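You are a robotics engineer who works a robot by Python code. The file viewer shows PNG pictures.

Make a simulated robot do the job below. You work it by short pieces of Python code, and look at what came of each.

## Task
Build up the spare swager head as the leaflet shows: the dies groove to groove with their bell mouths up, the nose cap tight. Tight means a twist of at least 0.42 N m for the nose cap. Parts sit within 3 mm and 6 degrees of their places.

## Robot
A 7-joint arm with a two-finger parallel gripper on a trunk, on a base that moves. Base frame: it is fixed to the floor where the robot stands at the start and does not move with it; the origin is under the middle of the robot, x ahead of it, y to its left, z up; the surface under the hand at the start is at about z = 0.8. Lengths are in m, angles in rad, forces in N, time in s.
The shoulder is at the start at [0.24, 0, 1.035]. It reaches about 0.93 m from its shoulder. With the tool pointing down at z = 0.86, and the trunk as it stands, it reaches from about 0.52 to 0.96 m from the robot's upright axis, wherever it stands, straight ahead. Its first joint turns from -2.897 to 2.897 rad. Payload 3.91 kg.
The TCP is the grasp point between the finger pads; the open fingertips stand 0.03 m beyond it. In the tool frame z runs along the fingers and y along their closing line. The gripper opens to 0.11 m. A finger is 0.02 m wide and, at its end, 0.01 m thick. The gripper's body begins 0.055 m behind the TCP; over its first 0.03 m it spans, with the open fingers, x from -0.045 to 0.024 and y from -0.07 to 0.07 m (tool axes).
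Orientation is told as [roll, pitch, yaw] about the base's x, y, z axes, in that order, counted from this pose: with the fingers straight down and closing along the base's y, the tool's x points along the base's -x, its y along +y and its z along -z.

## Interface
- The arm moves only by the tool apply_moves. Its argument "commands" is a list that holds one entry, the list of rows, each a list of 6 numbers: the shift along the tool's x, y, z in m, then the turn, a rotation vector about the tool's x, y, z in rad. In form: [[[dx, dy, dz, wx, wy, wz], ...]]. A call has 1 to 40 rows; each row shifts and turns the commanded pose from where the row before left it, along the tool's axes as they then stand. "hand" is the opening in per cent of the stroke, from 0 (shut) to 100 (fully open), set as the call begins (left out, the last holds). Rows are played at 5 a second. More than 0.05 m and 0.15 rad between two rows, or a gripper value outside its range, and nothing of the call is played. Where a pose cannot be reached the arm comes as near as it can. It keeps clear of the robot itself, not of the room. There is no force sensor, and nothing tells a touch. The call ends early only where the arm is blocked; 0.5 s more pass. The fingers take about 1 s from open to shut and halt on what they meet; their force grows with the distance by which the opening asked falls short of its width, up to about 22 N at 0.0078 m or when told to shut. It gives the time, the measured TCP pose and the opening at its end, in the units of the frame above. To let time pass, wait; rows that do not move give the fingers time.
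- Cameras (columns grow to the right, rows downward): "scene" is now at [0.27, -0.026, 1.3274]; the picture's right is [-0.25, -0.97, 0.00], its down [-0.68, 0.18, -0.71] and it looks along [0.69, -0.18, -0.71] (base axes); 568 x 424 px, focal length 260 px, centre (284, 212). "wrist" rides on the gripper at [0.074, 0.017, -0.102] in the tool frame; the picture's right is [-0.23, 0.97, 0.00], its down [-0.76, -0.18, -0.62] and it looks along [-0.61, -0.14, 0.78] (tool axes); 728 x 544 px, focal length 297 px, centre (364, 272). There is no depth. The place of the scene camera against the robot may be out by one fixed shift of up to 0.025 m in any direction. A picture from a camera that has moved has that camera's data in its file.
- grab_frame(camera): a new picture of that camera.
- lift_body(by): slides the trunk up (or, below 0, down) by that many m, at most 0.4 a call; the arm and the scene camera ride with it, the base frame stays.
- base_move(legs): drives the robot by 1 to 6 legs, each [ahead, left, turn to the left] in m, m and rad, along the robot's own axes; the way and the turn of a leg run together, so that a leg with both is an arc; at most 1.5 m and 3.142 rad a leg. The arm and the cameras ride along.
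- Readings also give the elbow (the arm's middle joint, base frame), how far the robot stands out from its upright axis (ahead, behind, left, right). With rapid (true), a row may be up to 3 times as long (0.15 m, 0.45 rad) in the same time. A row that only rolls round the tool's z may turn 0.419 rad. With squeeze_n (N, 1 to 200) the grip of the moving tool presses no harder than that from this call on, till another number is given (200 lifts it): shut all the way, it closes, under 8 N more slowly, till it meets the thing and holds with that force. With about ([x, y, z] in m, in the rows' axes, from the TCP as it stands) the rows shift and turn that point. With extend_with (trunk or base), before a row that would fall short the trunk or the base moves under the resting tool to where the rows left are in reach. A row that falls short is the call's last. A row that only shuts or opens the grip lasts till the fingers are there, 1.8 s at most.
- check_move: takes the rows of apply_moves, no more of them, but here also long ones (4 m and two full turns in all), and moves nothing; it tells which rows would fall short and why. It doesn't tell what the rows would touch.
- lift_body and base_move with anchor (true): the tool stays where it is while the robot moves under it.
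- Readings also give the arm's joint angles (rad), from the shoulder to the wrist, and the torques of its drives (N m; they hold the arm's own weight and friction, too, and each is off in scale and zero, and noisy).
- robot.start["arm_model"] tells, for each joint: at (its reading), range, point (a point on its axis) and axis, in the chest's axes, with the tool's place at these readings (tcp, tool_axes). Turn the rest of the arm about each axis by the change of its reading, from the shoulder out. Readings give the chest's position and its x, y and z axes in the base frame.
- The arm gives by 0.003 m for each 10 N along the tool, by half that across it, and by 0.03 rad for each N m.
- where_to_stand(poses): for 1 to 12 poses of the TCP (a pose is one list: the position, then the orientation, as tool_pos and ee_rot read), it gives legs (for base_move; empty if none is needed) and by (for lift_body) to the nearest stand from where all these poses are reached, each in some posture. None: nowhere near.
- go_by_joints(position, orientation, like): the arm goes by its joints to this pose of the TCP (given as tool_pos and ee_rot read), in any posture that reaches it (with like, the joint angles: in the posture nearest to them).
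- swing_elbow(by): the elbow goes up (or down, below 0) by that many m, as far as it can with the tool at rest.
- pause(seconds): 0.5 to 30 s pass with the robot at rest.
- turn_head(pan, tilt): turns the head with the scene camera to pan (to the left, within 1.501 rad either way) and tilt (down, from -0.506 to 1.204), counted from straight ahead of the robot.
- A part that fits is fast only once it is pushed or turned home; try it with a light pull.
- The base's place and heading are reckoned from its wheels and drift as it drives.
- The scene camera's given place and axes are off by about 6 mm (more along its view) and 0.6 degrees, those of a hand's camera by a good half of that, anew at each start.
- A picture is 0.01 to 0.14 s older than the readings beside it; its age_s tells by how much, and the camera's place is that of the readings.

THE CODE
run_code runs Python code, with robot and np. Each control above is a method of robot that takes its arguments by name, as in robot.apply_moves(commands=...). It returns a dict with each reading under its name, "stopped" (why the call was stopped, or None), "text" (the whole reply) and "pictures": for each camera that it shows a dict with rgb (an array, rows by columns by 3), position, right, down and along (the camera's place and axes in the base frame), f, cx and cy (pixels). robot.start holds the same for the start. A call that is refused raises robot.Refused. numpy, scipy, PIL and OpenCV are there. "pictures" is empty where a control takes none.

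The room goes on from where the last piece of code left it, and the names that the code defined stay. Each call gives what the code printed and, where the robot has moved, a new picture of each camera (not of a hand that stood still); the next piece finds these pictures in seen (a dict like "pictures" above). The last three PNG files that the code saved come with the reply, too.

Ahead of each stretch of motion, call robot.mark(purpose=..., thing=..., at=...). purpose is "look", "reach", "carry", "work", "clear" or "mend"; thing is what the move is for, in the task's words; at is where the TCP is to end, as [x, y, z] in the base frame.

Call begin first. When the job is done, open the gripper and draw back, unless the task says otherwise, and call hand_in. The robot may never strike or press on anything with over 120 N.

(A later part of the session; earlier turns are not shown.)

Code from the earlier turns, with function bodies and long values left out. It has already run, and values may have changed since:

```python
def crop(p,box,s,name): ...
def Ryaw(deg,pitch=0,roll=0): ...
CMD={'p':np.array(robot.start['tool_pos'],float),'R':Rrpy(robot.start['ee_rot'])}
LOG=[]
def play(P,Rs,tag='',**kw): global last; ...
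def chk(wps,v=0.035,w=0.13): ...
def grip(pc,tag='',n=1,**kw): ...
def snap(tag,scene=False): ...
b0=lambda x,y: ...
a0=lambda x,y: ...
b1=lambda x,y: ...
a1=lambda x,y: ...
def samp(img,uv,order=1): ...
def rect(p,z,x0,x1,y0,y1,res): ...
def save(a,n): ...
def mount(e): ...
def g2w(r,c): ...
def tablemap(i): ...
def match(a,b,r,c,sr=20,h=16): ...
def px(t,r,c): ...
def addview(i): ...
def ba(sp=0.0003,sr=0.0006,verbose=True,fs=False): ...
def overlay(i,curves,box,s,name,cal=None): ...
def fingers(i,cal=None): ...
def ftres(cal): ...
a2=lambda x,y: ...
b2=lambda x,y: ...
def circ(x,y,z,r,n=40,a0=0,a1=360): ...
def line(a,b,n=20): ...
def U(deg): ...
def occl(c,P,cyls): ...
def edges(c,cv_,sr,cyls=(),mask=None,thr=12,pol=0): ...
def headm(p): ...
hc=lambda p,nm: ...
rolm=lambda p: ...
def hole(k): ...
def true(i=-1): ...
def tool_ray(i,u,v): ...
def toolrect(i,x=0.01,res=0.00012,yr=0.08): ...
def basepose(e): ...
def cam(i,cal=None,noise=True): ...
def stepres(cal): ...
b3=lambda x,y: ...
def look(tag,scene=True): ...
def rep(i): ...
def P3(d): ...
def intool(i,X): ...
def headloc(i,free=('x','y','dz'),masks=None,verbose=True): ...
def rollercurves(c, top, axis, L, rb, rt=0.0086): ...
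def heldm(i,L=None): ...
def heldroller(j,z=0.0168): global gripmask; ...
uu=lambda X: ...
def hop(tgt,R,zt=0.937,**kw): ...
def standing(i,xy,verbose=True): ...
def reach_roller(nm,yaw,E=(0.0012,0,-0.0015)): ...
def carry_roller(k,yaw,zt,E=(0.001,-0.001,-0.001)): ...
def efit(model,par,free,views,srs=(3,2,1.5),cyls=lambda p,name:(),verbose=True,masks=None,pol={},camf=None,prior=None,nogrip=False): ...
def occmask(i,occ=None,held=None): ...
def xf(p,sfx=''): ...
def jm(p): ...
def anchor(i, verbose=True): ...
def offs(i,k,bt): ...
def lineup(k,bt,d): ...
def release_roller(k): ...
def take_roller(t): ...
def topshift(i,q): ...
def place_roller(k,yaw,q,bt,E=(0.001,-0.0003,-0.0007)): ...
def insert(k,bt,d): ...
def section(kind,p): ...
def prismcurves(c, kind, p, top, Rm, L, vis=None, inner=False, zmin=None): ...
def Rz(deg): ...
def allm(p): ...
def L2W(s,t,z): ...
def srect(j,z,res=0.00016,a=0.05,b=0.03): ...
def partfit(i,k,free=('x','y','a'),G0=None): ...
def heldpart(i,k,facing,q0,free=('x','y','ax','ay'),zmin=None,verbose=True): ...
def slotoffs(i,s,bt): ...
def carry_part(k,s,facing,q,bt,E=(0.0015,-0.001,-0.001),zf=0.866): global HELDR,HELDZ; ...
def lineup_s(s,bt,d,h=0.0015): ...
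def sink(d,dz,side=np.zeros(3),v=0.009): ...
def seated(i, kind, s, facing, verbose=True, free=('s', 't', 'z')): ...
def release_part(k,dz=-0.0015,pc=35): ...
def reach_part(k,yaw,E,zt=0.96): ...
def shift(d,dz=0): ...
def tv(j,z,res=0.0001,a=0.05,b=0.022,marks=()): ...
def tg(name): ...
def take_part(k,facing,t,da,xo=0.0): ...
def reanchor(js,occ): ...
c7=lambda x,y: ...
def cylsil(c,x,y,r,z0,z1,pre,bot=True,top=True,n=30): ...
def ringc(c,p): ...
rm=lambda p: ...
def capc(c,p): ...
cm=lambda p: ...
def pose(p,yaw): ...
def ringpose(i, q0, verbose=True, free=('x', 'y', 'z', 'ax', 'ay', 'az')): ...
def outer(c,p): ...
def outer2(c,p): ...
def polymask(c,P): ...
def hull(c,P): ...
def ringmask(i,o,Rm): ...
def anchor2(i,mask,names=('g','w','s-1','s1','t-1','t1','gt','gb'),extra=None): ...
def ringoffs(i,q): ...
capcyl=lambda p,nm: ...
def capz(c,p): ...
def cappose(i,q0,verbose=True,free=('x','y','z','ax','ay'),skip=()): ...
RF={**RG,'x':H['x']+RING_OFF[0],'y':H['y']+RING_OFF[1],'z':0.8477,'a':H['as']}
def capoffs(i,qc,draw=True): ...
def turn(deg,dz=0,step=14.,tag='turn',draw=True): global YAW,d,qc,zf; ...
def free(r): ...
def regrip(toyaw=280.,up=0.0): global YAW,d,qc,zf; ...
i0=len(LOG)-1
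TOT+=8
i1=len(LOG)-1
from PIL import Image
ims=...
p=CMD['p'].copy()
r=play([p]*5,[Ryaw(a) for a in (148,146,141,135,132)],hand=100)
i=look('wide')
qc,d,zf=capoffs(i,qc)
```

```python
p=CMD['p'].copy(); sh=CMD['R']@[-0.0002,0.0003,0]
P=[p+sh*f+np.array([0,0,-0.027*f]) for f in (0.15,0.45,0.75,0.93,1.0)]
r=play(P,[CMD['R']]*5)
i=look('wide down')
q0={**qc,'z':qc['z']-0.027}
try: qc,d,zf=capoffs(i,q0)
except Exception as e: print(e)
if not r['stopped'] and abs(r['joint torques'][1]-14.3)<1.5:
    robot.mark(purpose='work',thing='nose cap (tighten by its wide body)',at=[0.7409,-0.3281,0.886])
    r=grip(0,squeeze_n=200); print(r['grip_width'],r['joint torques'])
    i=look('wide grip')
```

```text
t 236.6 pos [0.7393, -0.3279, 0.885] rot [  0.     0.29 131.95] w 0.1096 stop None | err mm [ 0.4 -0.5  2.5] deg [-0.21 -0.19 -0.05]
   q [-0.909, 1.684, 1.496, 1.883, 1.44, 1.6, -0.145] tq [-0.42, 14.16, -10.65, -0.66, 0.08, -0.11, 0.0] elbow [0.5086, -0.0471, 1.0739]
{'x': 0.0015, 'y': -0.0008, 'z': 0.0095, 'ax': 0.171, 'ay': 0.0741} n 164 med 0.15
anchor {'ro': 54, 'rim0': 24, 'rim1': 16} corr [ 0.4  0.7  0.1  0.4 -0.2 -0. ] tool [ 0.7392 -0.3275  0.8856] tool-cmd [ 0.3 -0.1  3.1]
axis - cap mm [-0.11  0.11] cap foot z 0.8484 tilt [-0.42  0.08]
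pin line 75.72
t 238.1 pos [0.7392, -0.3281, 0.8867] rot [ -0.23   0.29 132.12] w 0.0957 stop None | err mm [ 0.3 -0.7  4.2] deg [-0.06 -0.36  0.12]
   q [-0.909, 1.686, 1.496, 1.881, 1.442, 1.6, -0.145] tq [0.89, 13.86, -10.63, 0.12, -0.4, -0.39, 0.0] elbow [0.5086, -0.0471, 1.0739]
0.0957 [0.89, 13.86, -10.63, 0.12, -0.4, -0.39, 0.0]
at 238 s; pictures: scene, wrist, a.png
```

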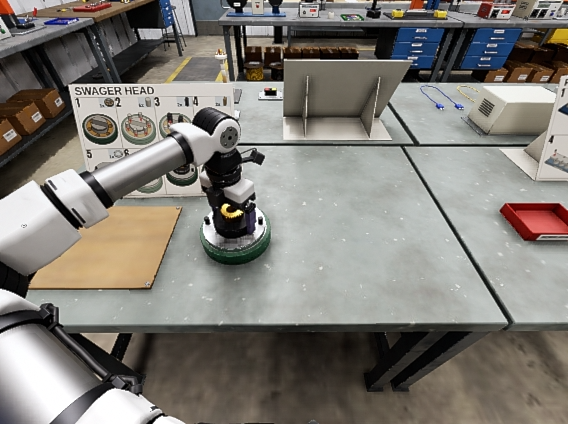

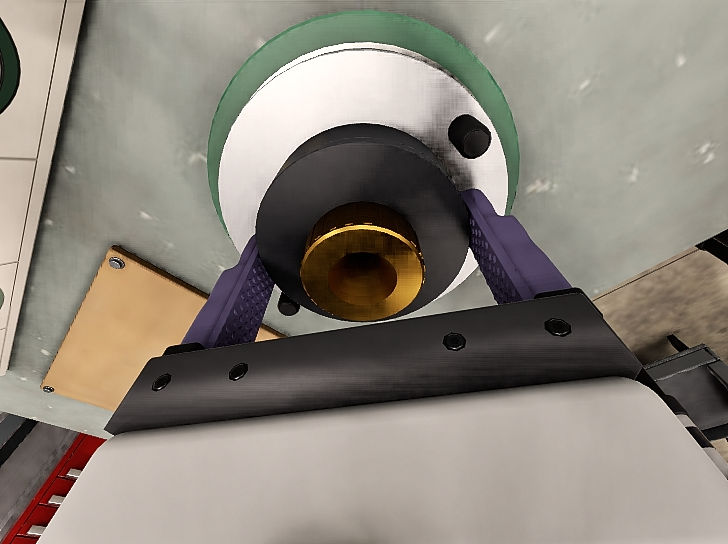

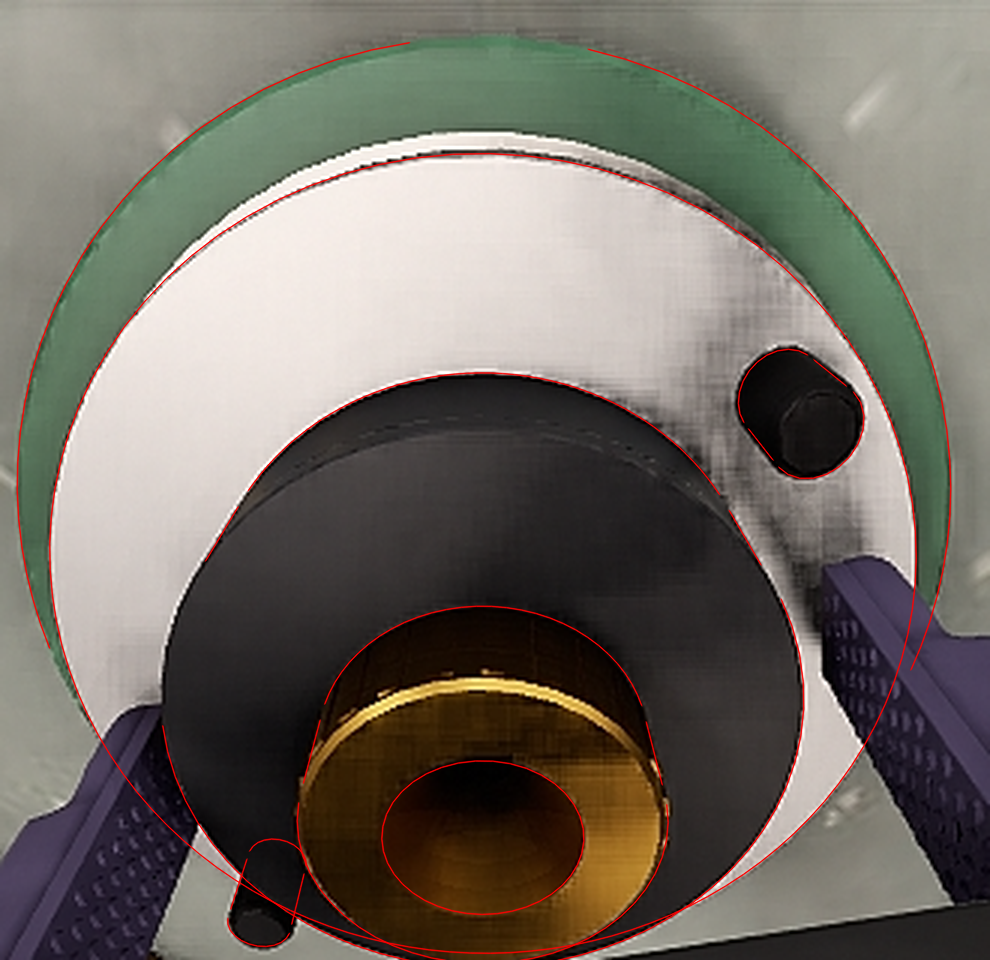

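```python
ia=len(LOG)-1
r=turn(10,dz=0,step=5.,draw=True); TOT+=10
print('tq',r['joint torques'],r['grip_width'])
ib=len(LOG)-1
def pair(ii,box=(285,190,445,330),s=4):
    ims=[Image.fromarray(LOG[i]['rgb'][box[1]:box[3],box[0]:box[2]]).resize(((box[2]-box[0])*s,(box[3]-box[1])*s),Image.LANCZOS) for i in ii]
    W=Image.new('RGB',(ims[0].width*len(ims),ims[0].height))
    for k,im in enumerate(ims): W.paste(im,(im.width*k,0))
    W.save('b.png')
pair((ia,ib))
```

```text
t 239.0 pos [0.7393, -0.3279, 0.8867] rot [ -0.23   0.17 123.82] w 0.0957 stop None | err mm [ 0.4 -0.5  4.2] deg [-0.02 -0.29  1.82]
   q [-0.908, 1.681, 1.492, 1.881, 1.445, 1.607, -0.002] tq [1.84, 14.14, -12.27, -0.14, -0.53, -0.31, 0.95] elbow [0.5102, -0.051, 1.0742]
yaw cmd 122.0 turned 158.0
{'x': 0.0018, 'y': 0.0002, 'z': 0.0091, 'ax': -0.0017, 'ay': 0.2531} n 152 med 0.22
anchor {'ro': 52, 'rim0': 21, 'rim1': 17} corr [ 0.2  1.3 -0.9  0.4 -0.2 -0. ] tool [ 0.7399 -0.3266  0.8853] tool-cmd [1.  0.8 2.8]
axis - cap mm [-0.07  0.25] cap foot z 0.8485 tilt [-0.4   0.22]
pin line 74.88
tq [1.84, 14.14, -12.27, -0.14, -0.53, -0.31, 0.95] 0.0957
at 239 s; pictures: scene, wrist, a.png, b.png
```

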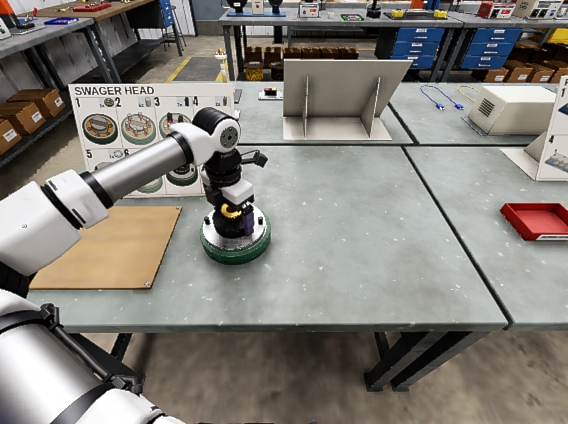

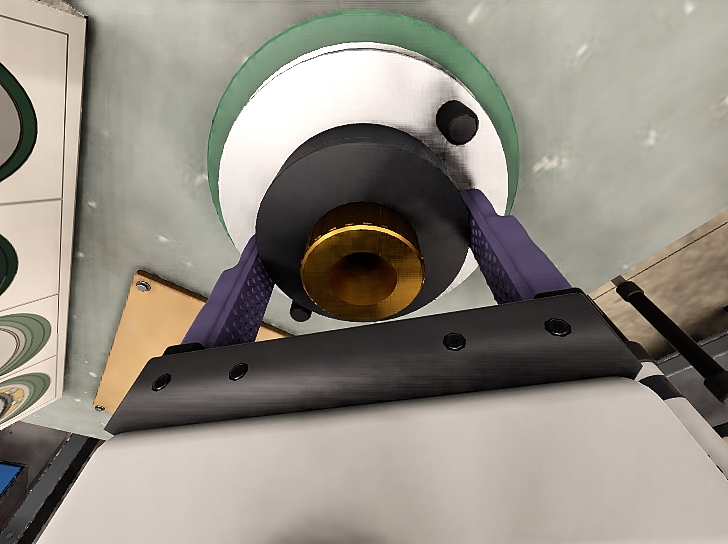

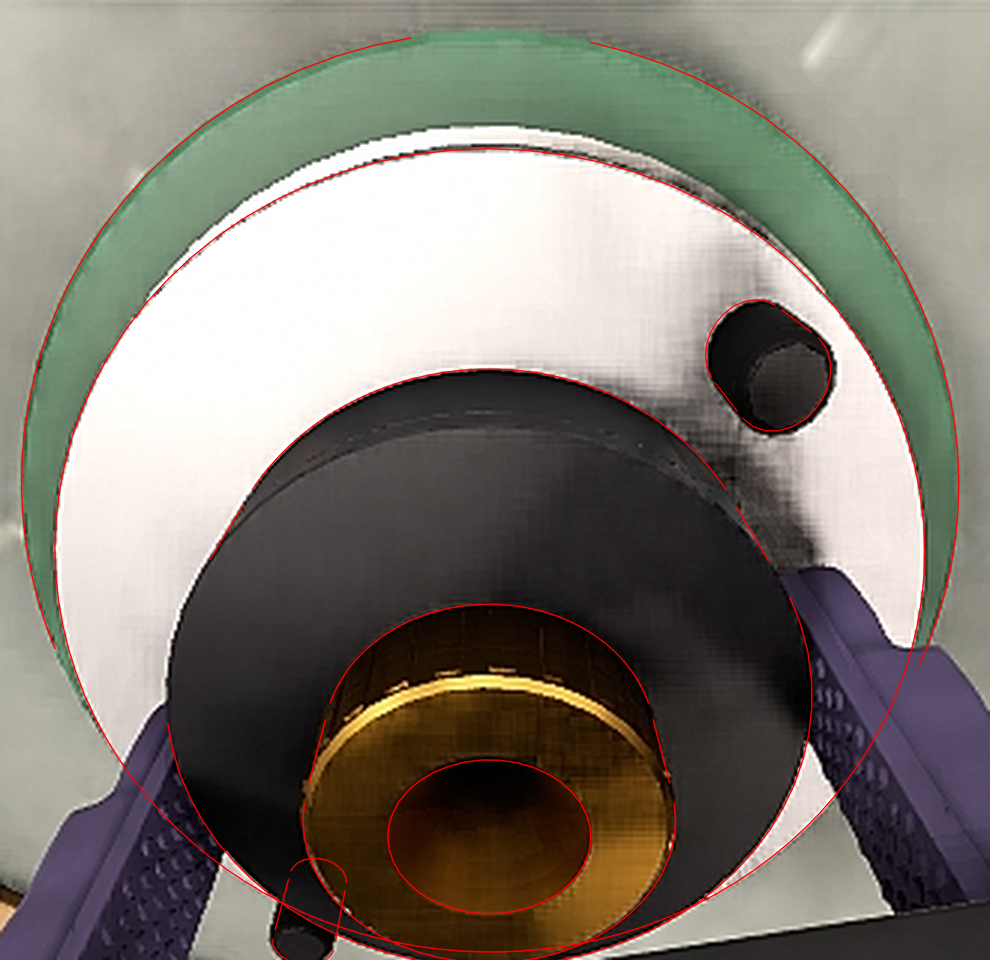

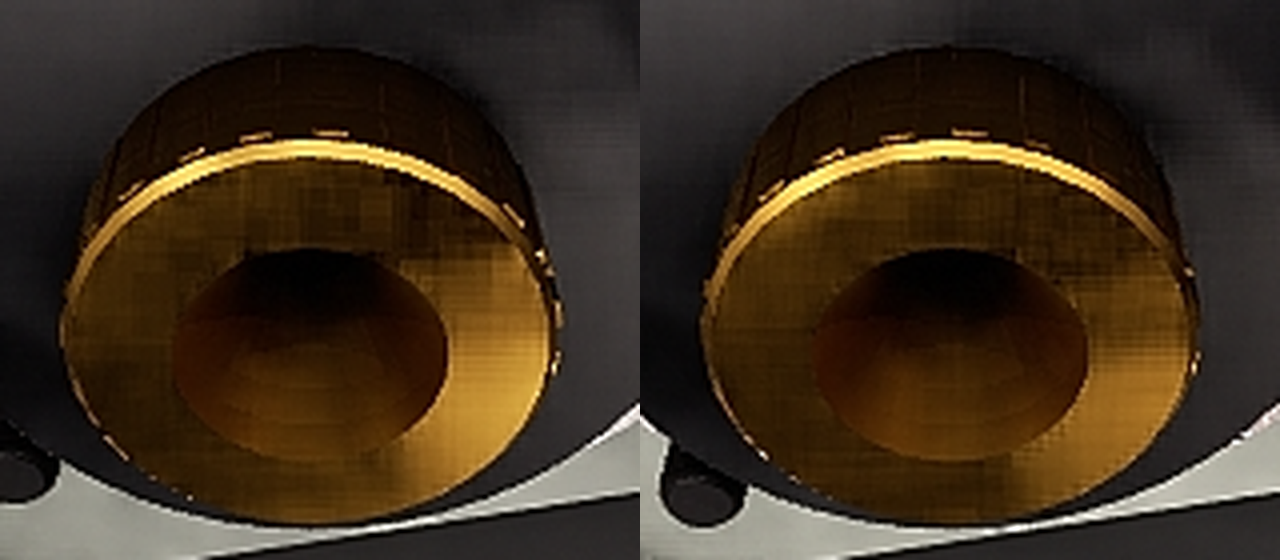

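```python
robot.mark(purpose='clear',thing='nose cap',at=[0.71,-0.327,1.02])
r=grip(100); print(r['grip_width'],r['joint torques'])
if r['grip_width']>0.107:
    p=CMD['p'].copy()
    P=[p+np.array(v) for v in ([0,0,0.006],[0,0,0.022],[0,0,0.046],[-0.003,0,0.074],[-0.012,0,0.102],[-0.023,0,0.124],[-0.029,0,0.135])]
    r=play(P,[CMD['R']]*len(P))
    i=look('final')
    crop(LOG[i],(230,60,500,300),4,'a.png')
```

```text
t 239.7 pos [0.7393, -0.3304, 0.8879] rot [ -0.11   0.17 122.38] w 0.1096 stop None | err mm [ 0.4 -3.   5.4] deg [-0.08 -0.19  0.38]
   q [-0.906, 1.682, 1.491, 1.881, 1.443, 1.609, 0.019] tq [0.07, 14.18, -10.53, -1.32, 0.07, 0.06, 0.1] elbow [0.5102, -0.051, 1.0742]
0.1096 [0.07, 14.18, -10.53, -1.32, 0.07, 0.06, 0.1]
t 241.5 pos [0.7086, -0.33, 1.0227] rot [ -0.17   0.23 122.27] w 0.1096 stop None | err mm [-1.3 -2.6  5.2] deg [-0.1  -0.27  0.27]
   q [-0.939, 1.855, 1.257, 1.855, 1.206, 1.773, 0.007] tq [-0.14, 13.71, -10.05, -2.67, -0.02, 0.03, 0.11] elbow [0.4921, -0.0517, 1.1429]
at 241 s; pictures: scene, wrist, a.png
```

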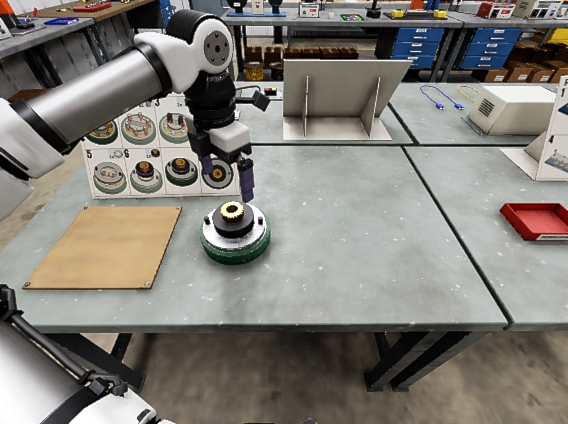

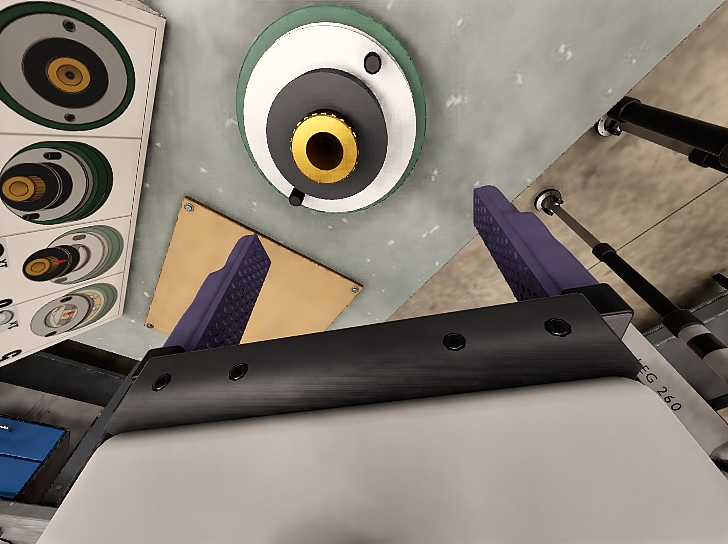

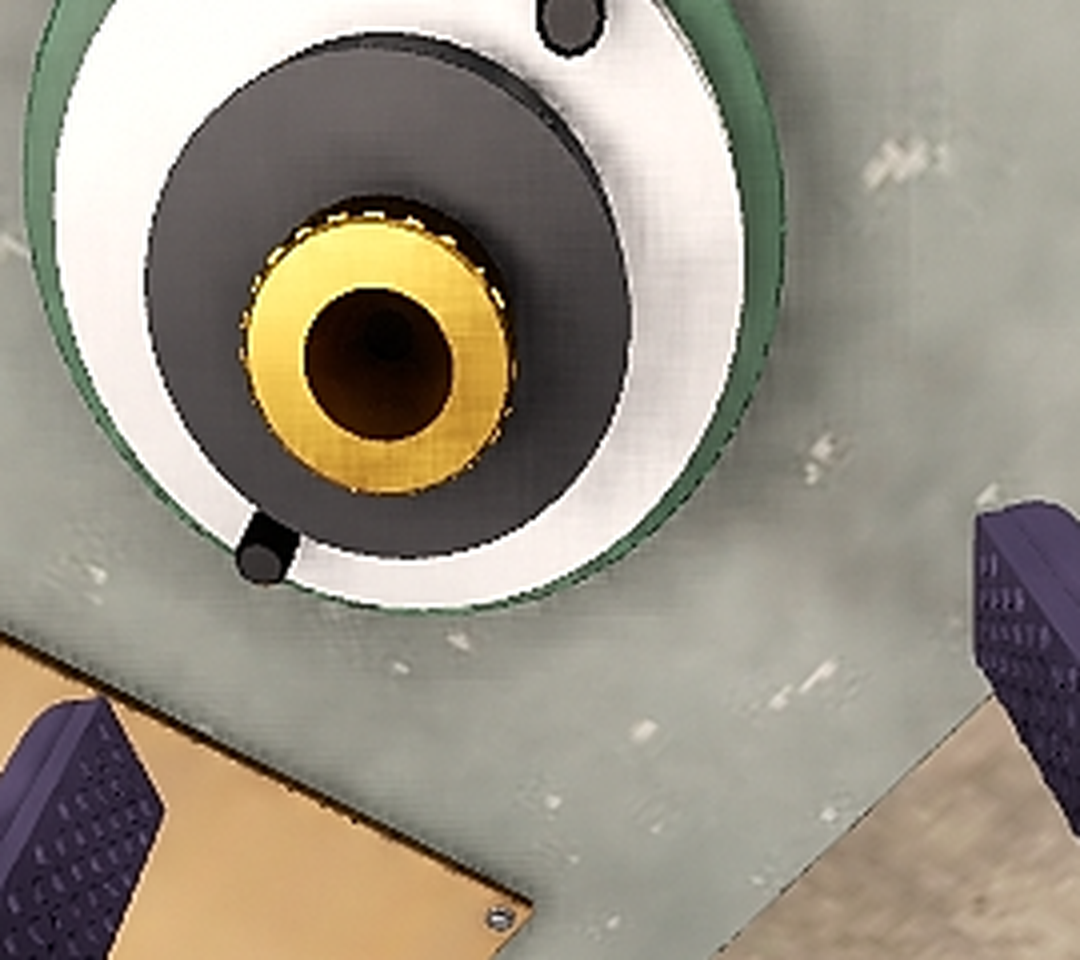

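```python
c=cam(i)
o=np.array([0.7409,-0.3281,0.876]); ql=c['R'].T@(o-c['p'])
q0={'x':ql[0],'y':ql[1],'z':ql[2],'ax':0.,'ay':0.}
try:
    q_,d,zf=capoffs(i,q0)
except Exception as e: print('fit',e)
s0=robot.start['pictures']['scene']['rgb']; s1=robot.grab_frame(camera='scene')['pictures']['scene']['rgb']
W=Image.new('RGB',(1136,424)); W.paste(Image.fromarray(s0),(0,0)); W.paste(Image.fromarray(s1),(568,0)); W.resize((1704,636),Image.LANCZOS).save('b.png')
```

```text
{'x': 0.0167, 'y': -0.0255, 'z': 0.1459, 'ax': -0.3512, 'ay': -0.1313} n 206 med 0.12
anchor {'ro': 90, 'rim0': 42, 'rim1': 37} corr [ 1.4  1.5 -0.8  0.5  0.  -0. ] tool [ 0.7097 -0.3277  1.0218] tool-cmd [-0.2 -0.2  4.3]
axis - cap mm [0.   0.35] cap foot z 0.8483 tilt [0.19 0.17]
pin line 75.66
at 241 s; pictures: a.png, b.png
```

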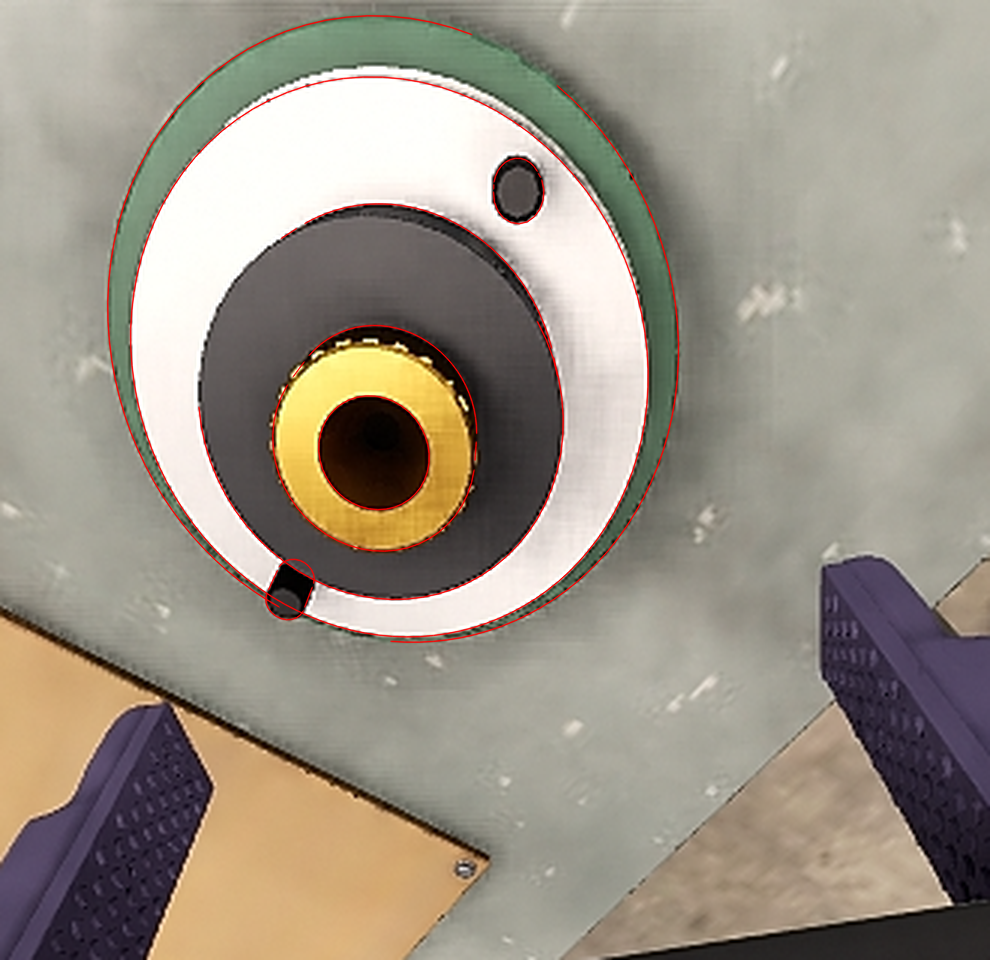

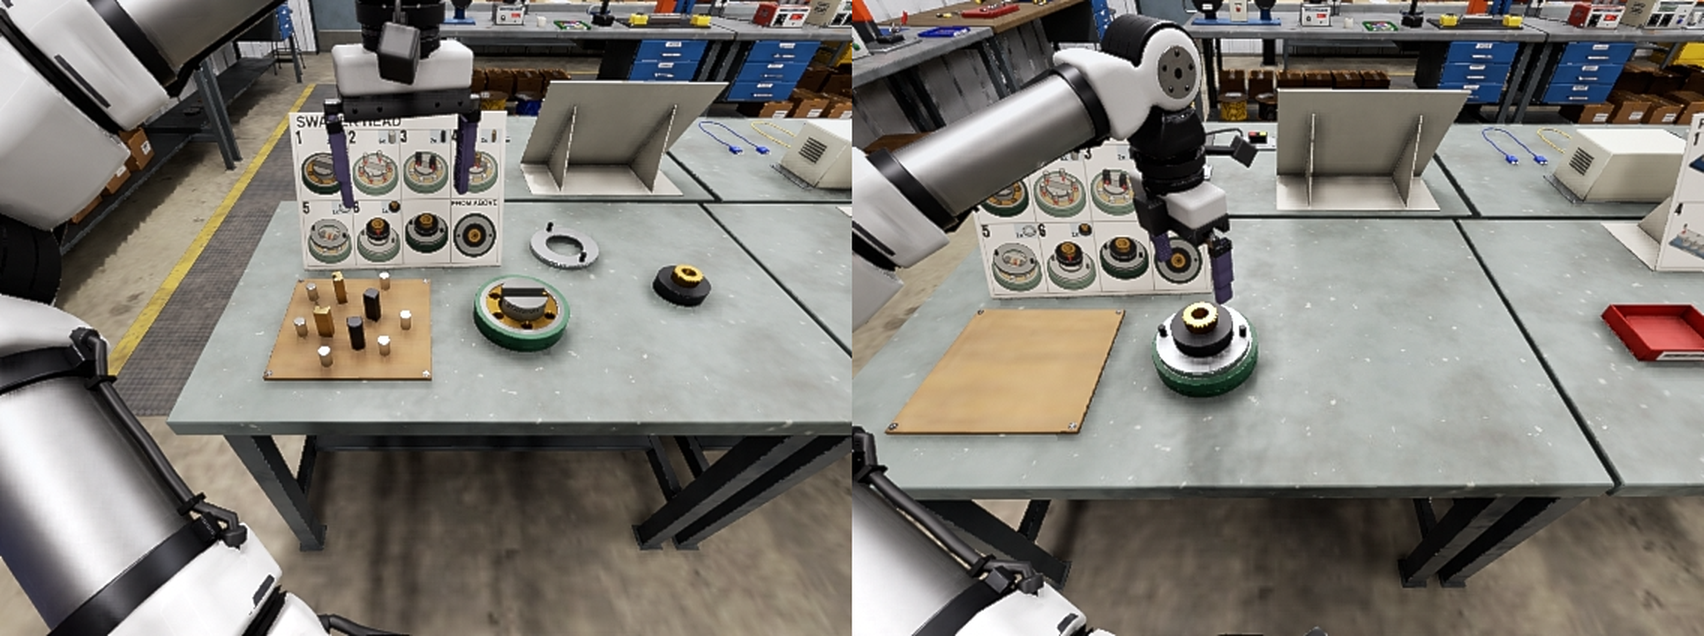

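Request:
hand_in()

```text
Handed in.
```

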